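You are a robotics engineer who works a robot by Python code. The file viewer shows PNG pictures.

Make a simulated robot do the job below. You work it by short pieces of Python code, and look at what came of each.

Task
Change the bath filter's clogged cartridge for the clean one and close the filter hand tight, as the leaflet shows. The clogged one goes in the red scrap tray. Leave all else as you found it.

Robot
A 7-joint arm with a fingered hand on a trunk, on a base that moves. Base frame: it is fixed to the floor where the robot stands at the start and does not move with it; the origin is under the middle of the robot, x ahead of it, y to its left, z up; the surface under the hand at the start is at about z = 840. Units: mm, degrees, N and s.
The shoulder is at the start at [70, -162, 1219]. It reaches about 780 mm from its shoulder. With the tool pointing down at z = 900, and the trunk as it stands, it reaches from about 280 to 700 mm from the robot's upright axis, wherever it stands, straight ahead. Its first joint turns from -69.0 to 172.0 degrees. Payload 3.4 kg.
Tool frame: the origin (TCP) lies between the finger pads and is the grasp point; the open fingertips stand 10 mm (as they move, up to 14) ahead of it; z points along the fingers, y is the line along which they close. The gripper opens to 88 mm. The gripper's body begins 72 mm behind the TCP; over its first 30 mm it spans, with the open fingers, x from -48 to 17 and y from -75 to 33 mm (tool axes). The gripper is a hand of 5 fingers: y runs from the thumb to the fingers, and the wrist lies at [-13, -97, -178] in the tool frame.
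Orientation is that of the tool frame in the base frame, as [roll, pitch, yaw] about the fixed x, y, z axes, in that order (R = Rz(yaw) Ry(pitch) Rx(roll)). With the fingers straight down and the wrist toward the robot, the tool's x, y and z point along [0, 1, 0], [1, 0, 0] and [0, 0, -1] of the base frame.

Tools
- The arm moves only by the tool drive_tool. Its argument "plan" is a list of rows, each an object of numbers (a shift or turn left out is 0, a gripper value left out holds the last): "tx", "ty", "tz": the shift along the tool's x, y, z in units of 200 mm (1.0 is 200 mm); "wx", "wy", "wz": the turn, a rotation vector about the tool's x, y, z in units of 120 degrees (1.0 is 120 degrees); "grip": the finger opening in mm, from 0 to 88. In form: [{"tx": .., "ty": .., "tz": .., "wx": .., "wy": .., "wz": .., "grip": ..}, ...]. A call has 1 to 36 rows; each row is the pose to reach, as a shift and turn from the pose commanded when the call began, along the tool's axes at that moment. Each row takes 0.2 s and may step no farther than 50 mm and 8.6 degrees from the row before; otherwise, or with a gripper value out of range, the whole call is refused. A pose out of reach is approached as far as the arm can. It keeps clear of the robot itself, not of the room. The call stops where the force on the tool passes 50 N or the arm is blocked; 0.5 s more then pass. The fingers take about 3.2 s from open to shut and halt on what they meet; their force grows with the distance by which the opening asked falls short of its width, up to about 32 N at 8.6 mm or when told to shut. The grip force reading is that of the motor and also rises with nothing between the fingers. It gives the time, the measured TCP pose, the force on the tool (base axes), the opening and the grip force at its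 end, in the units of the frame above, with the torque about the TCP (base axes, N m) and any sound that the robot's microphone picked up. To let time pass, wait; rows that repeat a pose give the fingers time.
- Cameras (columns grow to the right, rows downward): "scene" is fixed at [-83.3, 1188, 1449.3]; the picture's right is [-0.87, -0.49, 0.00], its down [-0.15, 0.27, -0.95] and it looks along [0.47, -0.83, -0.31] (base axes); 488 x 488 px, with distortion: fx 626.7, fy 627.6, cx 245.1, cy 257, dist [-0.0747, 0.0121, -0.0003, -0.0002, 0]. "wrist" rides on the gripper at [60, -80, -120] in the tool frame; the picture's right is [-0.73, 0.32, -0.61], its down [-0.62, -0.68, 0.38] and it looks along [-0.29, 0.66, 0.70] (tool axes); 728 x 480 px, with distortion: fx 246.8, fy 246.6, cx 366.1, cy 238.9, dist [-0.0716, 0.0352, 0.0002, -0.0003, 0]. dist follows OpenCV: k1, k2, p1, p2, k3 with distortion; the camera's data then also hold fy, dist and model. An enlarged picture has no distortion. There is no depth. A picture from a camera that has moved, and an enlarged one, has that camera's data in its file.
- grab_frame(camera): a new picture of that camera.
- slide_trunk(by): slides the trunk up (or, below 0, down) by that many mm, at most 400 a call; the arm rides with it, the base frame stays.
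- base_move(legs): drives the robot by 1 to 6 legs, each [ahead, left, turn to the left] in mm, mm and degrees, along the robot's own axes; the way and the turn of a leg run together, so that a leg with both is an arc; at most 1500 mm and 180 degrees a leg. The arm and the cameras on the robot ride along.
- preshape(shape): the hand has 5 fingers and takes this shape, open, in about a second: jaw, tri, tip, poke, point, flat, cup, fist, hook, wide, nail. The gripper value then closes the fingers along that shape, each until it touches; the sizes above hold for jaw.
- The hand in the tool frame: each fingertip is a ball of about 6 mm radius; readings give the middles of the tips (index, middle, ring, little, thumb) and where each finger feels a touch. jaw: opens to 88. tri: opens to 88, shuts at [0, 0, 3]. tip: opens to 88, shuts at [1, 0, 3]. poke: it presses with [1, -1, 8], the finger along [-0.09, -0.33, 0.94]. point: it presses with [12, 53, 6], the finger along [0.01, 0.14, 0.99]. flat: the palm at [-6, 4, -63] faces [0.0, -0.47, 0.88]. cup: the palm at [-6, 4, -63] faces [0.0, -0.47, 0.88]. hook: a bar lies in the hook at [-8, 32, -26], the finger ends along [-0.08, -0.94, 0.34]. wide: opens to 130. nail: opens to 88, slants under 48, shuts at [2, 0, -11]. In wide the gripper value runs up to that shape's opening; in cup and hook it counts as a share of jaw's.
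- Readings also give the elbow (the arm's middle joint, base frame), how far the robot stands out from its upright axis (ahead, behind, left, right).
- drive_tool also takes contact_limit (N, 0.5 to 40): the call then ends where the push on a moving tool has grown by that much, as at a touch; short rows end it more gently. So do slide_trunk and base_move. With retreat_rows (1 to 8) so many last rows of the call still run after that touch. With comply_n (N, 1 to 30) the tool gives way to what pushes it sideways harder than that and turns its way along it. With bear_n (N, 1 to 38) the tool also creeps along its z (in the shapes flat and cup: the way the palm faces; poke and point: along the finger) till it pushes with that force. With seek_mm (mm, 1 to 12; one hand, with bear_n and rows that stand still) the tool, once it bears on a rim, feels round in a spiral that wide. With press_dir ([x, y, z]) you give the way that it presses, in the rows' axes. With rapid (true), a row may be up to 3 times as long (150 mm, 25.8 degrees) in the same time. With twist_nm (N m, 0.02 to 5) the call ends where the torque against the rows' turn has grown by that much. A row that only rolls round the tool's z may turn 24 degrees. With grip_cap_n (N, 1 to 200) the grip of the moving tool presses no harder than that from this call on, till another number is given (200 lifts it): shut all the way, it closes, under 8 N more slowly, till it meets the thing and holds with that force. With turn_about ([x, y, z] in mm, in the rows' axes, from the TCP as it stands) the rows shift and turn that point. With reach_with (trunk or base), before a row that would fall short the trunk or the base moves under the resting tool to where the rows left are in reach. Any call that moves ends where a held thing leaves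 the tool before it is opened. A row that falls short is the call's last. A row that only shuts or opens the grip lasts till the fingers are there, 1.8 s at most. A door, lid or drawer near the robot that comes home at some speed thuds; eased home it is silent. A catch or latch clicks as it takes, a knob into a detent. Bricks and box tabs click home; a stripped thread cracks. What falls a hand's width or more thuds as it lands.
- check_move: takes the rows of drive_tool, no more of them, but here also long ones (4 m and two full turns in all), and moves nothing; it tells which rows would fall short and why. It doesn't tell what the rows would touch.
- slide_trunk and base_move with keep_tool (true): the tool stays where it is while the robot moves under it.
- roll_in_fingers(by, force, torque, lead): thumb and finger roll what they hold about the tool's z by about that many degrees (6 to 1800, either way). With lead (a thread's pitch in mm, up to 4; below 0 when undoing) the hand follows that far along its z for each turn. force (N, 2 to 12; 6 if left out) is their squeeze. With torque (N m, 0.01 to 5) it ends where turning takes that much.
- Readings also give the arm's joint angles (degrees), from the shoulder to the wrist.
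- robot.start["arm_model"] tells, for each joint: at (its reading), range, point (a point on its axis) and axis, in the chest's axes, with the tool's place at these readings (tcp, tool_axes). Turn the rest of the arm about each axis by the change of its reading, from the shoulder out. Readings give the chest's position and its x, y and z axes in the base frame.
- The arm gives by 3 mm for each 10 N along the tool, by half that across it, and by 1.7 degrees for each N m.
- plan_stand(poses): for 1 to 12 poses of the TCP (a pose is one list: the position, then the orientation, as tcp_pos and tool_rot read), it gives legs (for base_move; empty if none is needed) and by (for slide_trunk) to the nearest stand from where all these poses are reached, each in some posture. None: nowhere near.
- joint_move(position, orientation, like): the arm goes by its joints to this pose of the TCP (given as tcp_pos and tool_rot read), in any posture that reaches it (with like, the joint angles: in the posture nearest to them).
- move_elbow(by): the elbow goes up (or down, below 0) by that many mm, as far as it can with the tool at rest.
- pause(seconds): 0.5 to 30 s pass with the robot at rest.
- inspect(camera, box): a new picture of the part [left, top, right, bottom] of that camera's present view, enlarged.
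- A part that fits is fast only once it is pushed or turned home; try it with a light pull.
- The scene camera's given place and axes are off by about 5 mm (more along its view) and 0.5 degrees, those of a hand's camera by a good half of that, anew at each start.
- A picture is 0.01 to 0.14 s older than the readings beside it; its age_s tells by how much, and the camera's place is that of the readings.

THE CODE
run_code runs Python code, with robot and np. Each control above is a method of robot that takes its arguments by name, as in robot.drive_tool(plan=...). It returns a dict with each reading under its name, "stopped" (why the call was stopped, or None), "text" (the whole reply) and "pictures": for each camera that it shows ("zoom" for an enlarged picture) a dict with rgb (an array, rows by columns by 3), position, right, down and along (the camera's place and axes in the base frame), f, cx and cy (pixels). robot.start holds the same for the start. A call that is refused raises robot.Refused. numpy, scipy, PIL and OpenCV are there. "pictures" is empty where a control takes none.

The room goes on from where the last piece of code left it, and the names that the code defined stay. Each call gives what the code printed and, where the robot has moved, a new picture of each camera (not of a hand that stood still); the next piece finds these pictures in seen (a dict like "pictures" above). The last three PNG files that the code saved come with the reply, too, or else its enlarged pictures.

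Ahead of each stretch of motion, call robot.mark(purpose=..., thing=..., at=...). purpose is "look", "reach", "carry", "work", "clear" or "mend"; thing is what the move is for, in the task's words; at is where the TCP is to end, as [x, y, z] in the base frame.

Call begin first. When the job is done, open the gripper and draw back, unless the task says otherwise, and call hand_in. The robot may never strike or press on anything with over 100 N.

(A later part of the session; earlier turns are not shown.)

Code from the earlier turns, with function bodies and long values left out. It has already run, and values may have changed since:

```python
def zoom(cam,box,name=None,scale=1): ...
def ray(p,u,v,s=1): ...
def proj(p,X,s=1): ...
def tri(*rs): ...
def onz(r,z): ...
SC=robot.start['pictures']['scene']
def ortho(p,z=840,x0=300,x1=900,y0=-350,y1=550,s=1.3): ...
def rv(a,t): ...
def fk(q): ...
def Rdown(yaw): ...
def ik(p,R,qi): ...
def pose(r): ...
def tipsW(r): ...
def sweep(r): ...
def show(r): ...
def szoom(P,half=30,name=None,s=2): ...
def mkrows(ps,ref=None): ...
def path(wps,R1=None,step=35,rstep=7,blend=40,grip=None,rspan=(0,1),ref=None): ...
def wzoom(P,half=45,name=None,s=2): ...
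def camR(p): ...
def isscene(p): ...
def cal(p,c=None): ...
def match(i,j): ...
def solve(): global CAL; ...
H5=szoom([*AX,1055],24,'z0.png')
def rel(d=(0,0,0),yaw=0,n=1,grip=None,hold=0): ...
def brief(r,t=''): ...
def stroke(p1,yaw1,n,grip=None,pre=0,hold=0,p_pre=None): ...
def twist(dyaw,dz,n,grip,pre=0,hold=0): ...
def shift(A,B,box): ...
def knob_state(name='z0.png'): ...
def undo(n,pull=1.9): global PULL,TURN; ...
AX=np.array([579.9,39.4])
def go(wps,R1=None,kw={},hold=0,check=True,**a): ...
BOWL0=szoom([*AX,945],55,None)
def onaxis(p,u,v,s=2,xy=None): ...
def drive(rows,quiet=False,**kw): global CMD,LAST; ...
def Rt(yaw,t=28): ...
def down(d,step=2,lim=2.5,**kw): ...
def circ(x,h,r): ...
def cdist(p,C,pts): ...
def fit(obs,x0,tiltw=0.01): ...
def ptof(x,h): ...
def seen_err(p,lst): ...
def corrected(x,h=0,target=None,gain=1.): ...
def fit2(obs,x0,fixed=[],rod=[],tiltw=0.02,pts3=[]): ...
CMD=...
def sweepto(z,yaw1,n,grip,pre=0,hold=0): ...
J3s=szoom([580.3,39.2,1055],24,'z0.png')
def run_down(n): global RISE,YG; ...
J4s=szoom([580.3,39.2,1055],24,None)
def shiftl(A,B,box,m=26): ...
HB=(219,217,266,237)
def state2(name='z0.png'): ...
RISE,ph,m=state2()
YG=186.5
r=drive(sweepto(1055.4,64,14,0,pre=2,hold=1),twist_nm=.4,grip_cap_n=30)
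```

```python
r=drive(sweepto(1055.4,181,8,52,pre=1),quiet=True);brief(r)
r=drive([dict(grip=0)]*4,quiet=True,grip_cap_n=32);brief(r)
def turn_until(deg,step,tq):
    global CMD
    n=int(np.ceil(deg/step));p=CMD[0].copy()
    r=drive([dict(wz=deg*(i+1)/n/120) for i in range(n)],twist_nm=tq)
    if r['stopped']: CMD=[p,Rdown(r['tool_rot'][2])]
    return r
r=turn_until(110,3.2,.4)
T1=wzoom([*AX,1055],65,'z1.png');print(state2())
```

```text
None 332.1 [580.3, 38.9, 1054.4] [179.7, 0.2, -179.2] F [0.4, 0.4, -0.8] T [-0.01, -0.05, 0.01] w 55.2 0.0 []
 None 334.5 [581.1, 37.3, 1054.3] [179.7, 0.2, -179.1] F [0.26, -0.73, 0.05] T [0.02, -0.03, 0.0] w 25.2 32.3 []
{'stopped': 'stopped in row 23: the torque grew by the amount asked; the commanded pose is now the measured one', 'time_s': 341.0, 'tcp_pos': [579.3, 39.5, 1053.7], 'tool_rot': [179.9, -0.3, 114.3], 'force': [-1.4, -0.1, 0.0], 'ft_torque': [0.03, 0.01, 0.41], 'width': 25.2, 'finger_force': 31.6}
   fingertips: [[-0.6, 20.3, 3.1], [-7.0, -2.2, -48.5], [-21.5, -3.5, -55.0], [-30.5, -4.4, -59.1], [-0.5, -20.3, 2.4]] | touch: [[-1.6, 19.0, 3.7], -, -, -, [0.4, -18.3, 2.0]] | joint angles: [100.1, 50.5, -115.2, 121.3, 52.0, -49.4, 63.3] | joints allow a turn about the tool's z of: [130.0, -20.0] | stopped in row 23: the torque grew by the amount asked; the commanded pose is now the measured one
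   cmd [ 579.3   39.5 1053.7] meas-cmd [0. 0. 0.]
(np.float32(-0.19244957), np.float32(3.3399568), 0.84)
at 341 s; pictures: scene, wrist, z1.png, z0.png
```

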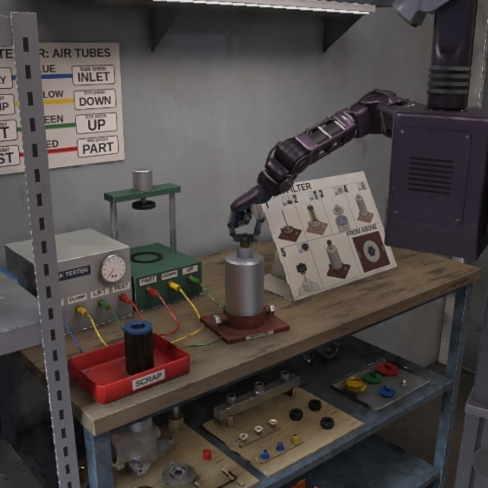

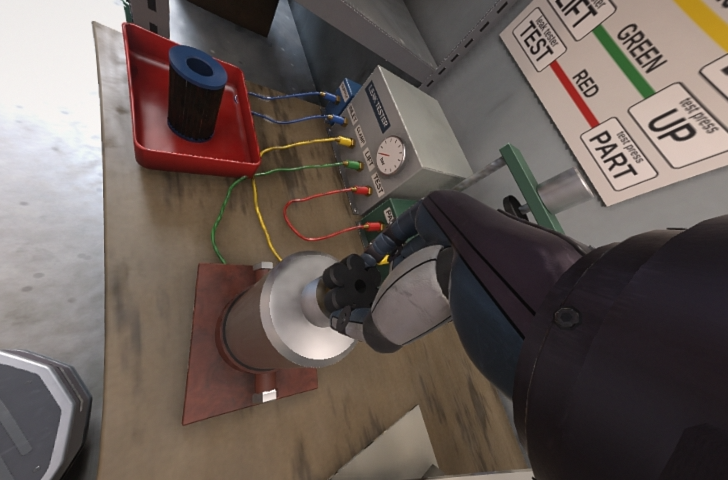

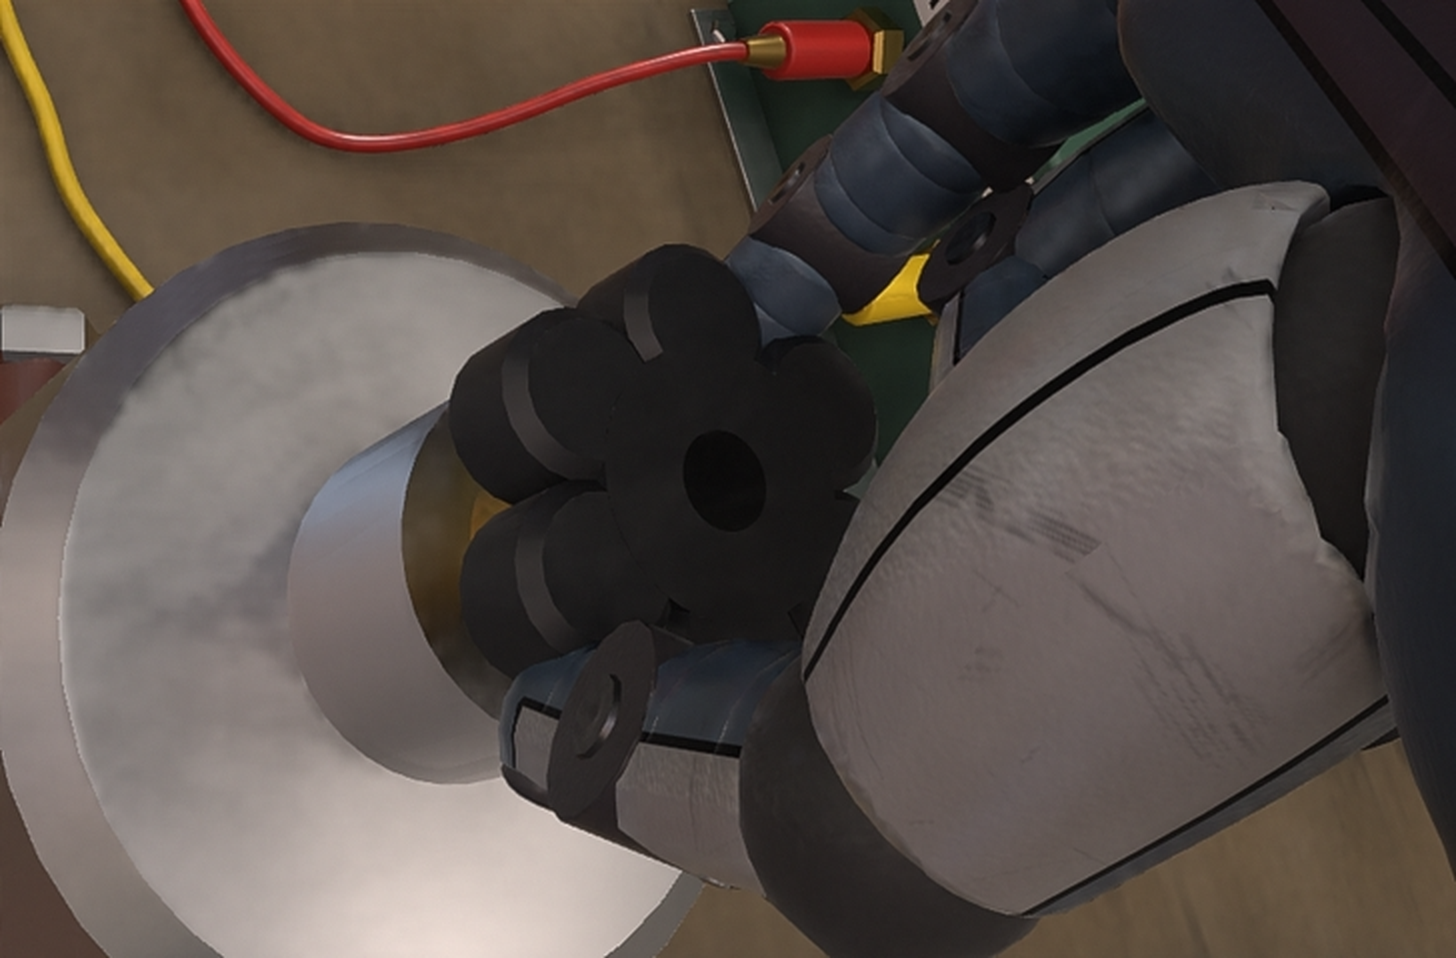

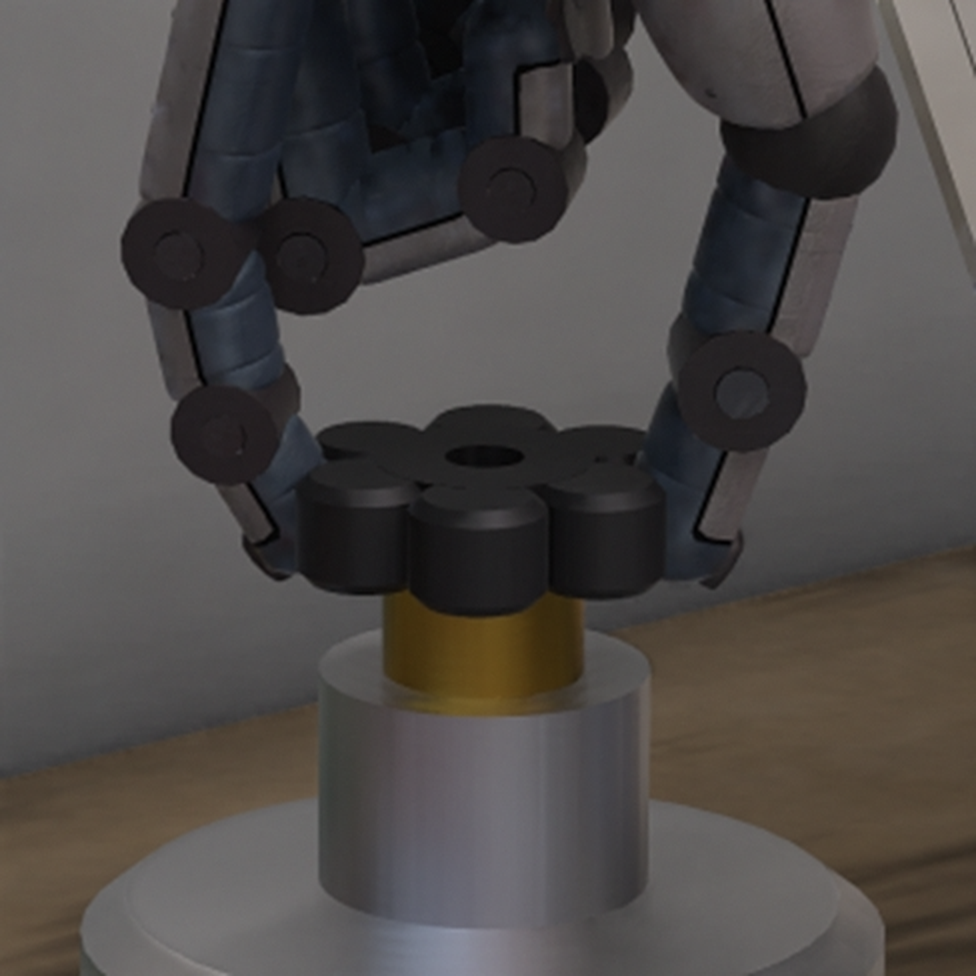

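```python
r=turn_until(24,2,.35)
print(state2())
```

```text
{'stopped': None, 'time_s': 345.7, 'tcp_pos': [580.0, 40.1, 1053.5], 'tool_rot': [179.6, -0.5, 91.2], 'force': [0.3, 2.6, -0.1], 'ft_torque': [0.08, -0.13, 0.75], 'width': 25.7, 'finger_force': 32.3}
   fingertips: [[1.4, 21.4, 3.1], [-7.0, -2.2, -48.5], [-21.5, -3.5, -55.0], [-30.5, -4.4, -59.1], [-5.3, -19.7, 1.0]] | touch: [[0.1, 18.9, 2.7], -, -, -, [-3.0, -18.1, 1.7]] | joint angles: [97.4, 45.4, -112.2, 124.3, 45.4, -68.8, 91.0] | joints allow a turn about the tool's z of: [110.0, -50.0]
   cmd [ 580.5   39.2 1055.4] meas-cmd [-0.5  0.9 -1.9]
(np.float32(-0.22903371), np.float32(-12.275215), 0.8)
at 346 s; pictures: scene, wrist, z0.png
```

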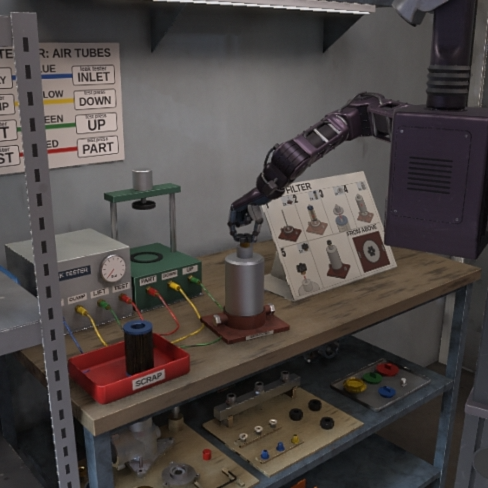

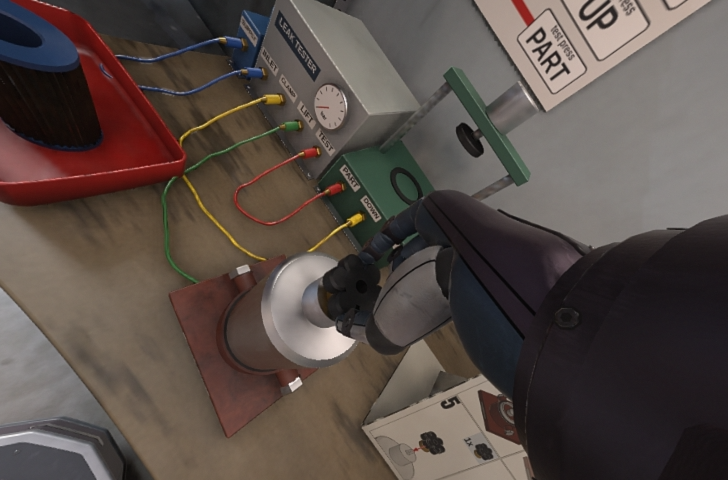

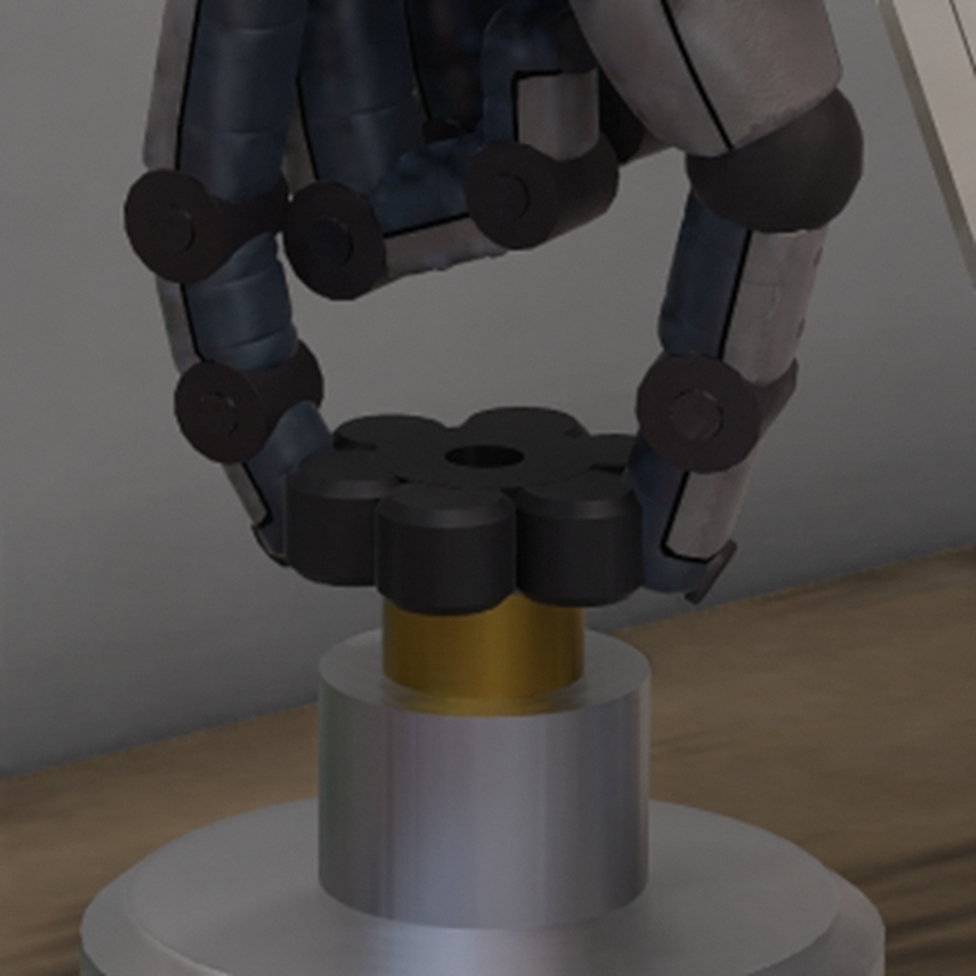

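```python
r=turn_until(18,2,.24)
T2=szoom([580.3,39.2,1055],24,'z0.png')
```

```text
{'stopped': None, 'time_s': 348.3, 'tcp_pos': [581.4, 41.7, 1053.3], 'tool_rot': [179.8, -0.4, 73.4], 'force': [1.2, 5.6, 0.1], 'ft_torque': [0.12, -0.2, 0.89], 'width': 25.7, 'finger_force': 31.6}
   fingertips: [[2.2, 20.2, 2.0], [-7.0, -2.2, -48.5], [-21.5, -3.5, -55.0], [-30.5, -4.4, -59.1], [-10.5, -18.5, 0.1]] | touch: [[1.7, 18.7, 2.9], -, -, -, [-7.7, -17.4, -1.1]] | joint angles: [106.9, 35.1, -124.0, 122.8, 50.7, -74.0, 115.3] | joints allow a turn about the tool's z of: [90.0, -60.0]
   cmd [ 580.5   39.2 1055.4] meas-cmd [ 0.9  2.5 -2.1]
at 348 s; pictures: scene, wrist, z0.png
```

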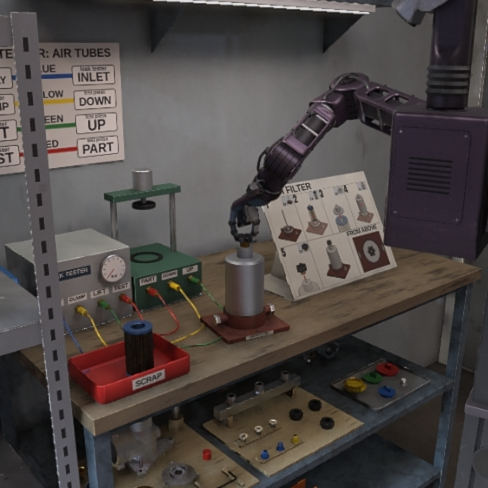

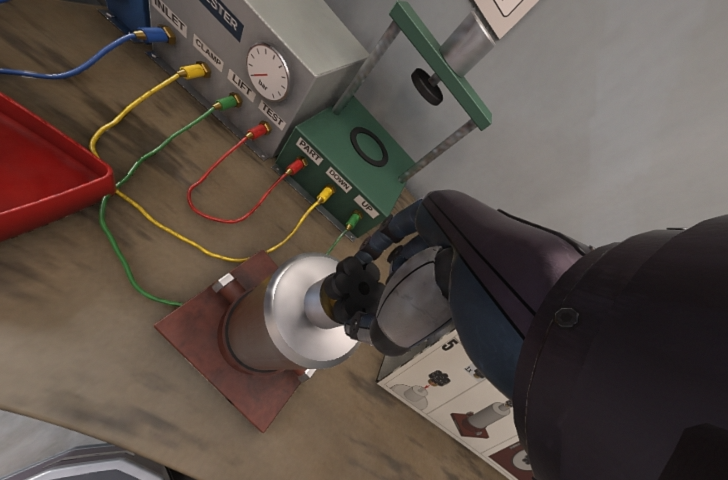

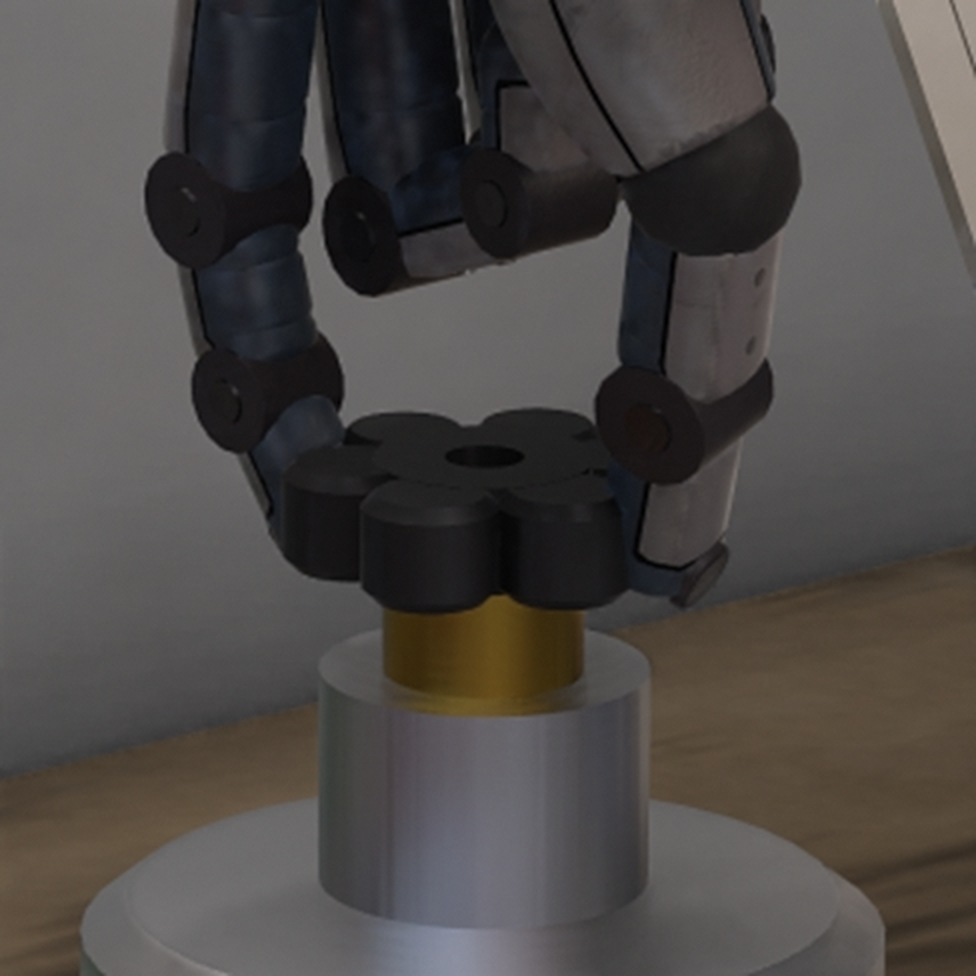

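```python
robot.mark(purpose='clear',thing='filter knob',at=[520,60,1170])
r=drive([dict(wz=-4/120,grip=60),dict(wz=-8/120,grip=60),dict(wz=-10/120,grip=60),dict(wz=-10/120,grip=64)],grip_cap_n=200)
if r['width']>50:
    r=go([CMD[0]+[0,0,70],[520,60,1170]],Rdown(105),blend=[35],step=30,rspan=(.3,1),grip=88)
T3=szoom([580.3,39.2,1055],24,'z0.png');print(shiftl(T2,T3,(150,235,300,305)))
zoom('scene',[55,170,405,440],'z1.png',2);FIN=szoom([*AX,945],55,'z2.png');print(shift(BOWL0,FIN,(160,125,325,170)),shift(BOWL0,FIN,(60,370,440,480)))
print('leaflet',shift(dict(rgb=SC['rgb']),robot.grab_frame(camera='scene')['pictures']['scene'],(325,180,380,232)),'tray',shift(dict(rgb=SC['rgb']),robot.grab_frame(camera='scene')['pictures']['scene'],(95,378,190,404)))
```

```text
{'stopped': None, 'time_s': 350.7, 'tcp_pos': [580.6, 39.5, 1053.9], 'tool_rot': [180.0, -0.2, 81.7], 'force': [-0.3, 0.0, 0.3], 'ft_torque': [-0.01, -0.03, -0.01], 'width': 63.1, 'finger_force': 0.1}
   fingertips: [[-0.3, 37.6, 3.3], [-8.2, -3.5, -40.4], [-20.7, -5.8, -46.6], [-30.9, -7.0, -53.6], [1.2, -37.2, 1.7]] | joint angles: [107.5, 38.0, -124.7, 123.6, 48.4, -68.5, 107.3] | joints allow a turn about the tool's z of: [100.0, -50.0]
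   cmd [ 580.5   39.2 1055.4] meas-cmd [ 0.1  0.3 -1.5]
{'stopped': None, 'time_s': 352.5, 'tcp_pos': [518.6, 60.4, 1169.4], 'tool_rot': [179.9, 0.0, 104.2], 'force': [0.7, 0.4, 0.5], 'ft_torque': [0.0, 0.03, 0.02], 'width': 81.9, 'finger_force': 0.1}
   fingertips: [[-0.4, 48.8, 1.3], [-8.2, -3.5, -40.4], [-20.7, -5.8, -46.6], [-30.9, -6.9, -52.2], [-0.4, -50.8, 0.6]] | joint angles: [127.1, 46.5, -118.8, 136.7, 68.5, -62.2, 82.4] | joints allow a turn about the tool's z of: [120.0, -140.0]
   cmd [ 520.   60. 1170.] meas-cmd [-1.4  0.4 -0.6]
(np.float32(0.5009575), np.float32(-0.10110855), 0.8657380938529968)
(np.float32(-0.27668762), np.float32(-0.0038909912), 0.9099632501602173) (np.float32(0.015293121), np.float32(-0.004699707), 0.992104172706604)
leaflet (np.float32(0.012664795), np.float32(-0.02911377), 0.9935085773468018) tray (np.float32(-0.03404236), np.float32(-0.021606445), 0.9856346249580383)
at 354 s; pictures: scene, wrist, z0.png, z1.png, z2.png
```

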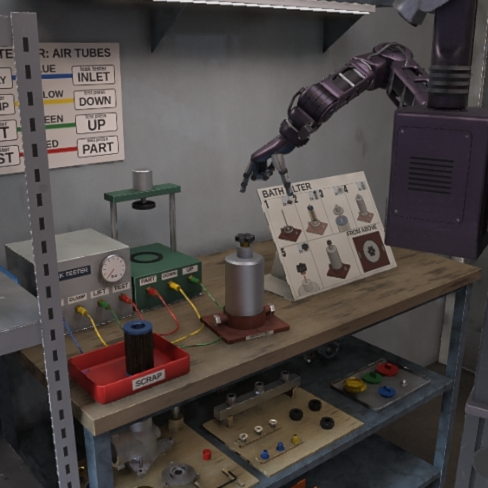

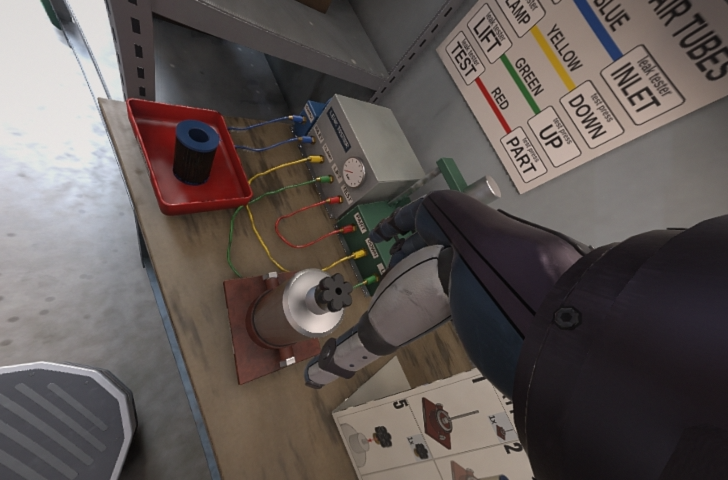

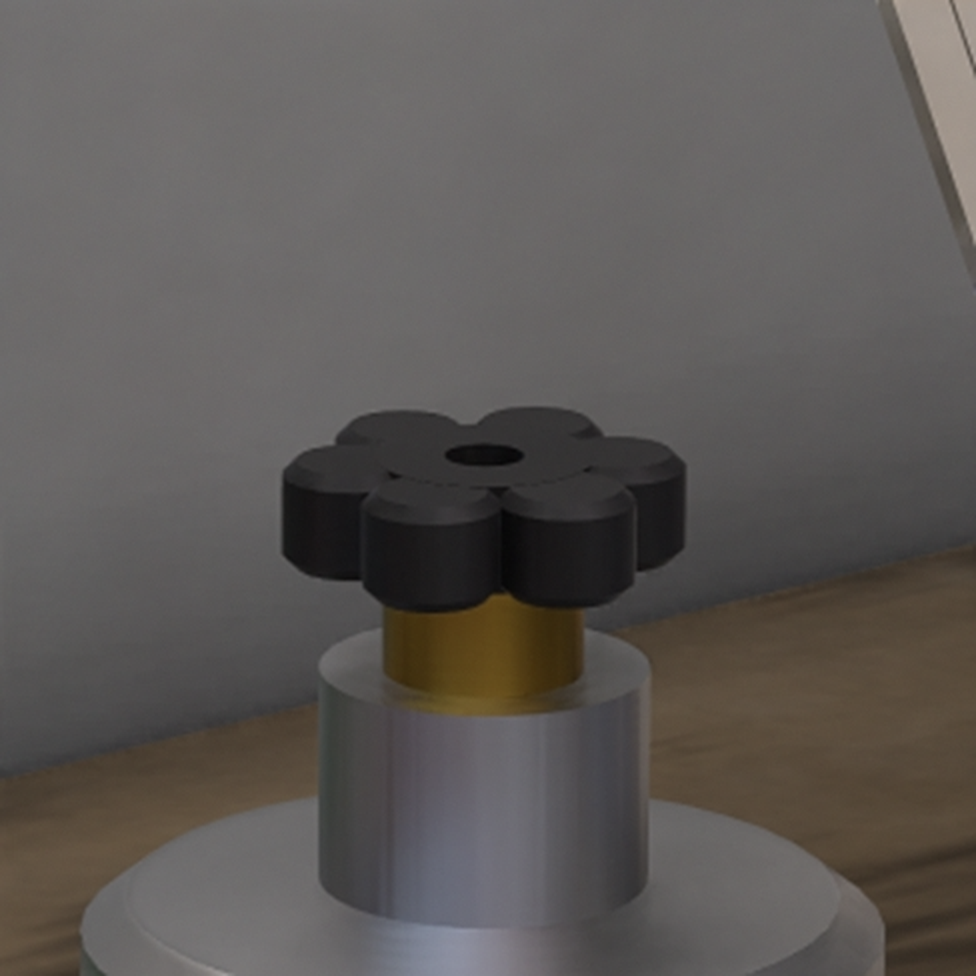

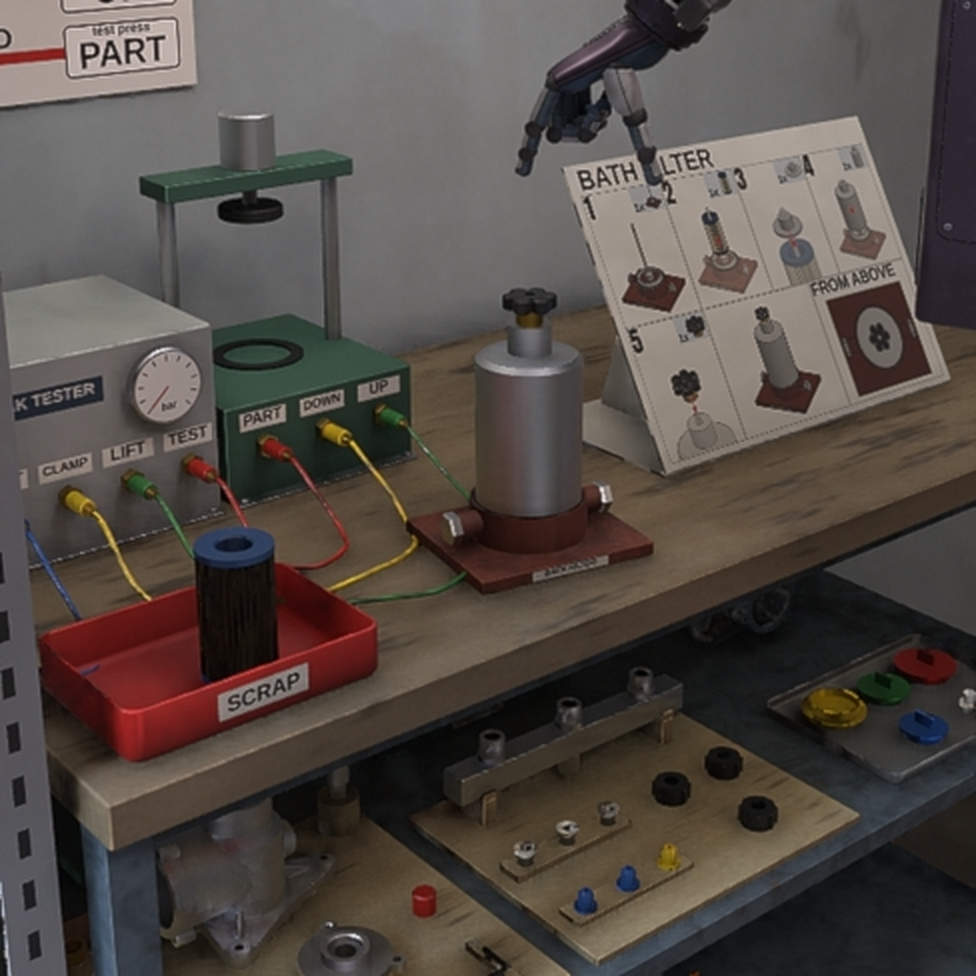

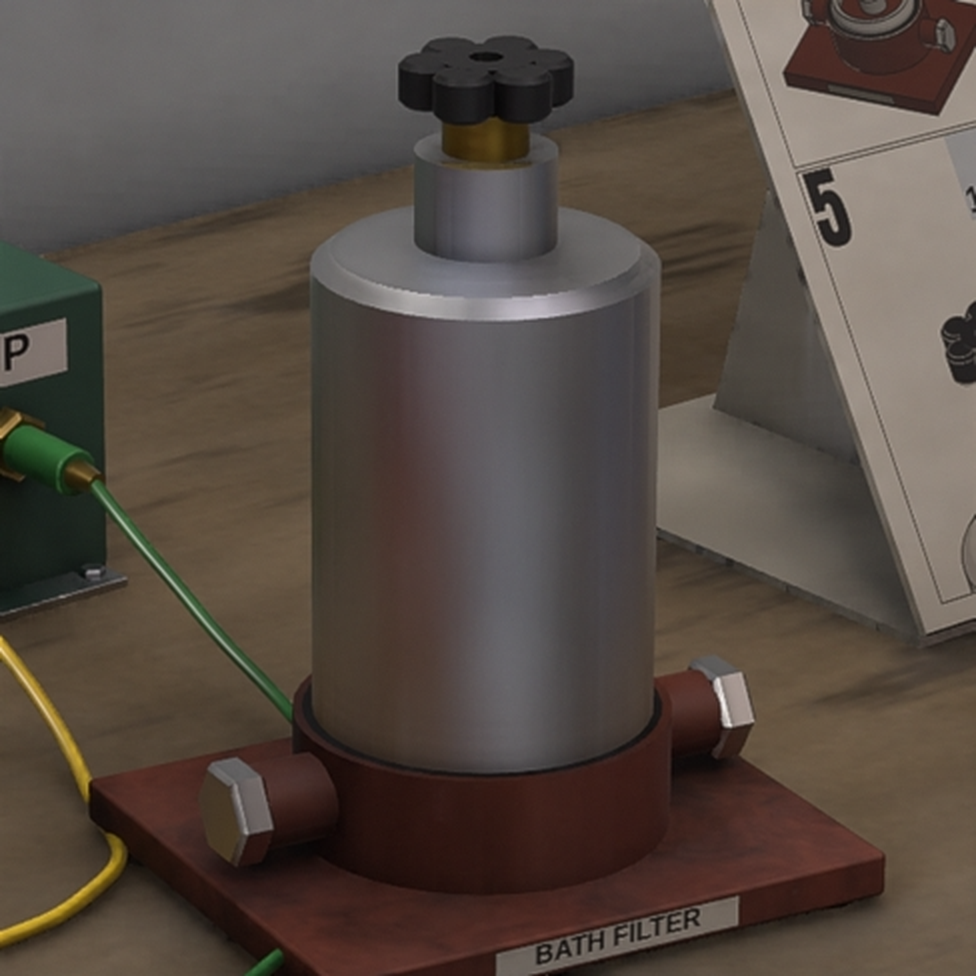

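Request:
hand_in()

```text
Handed in.
```

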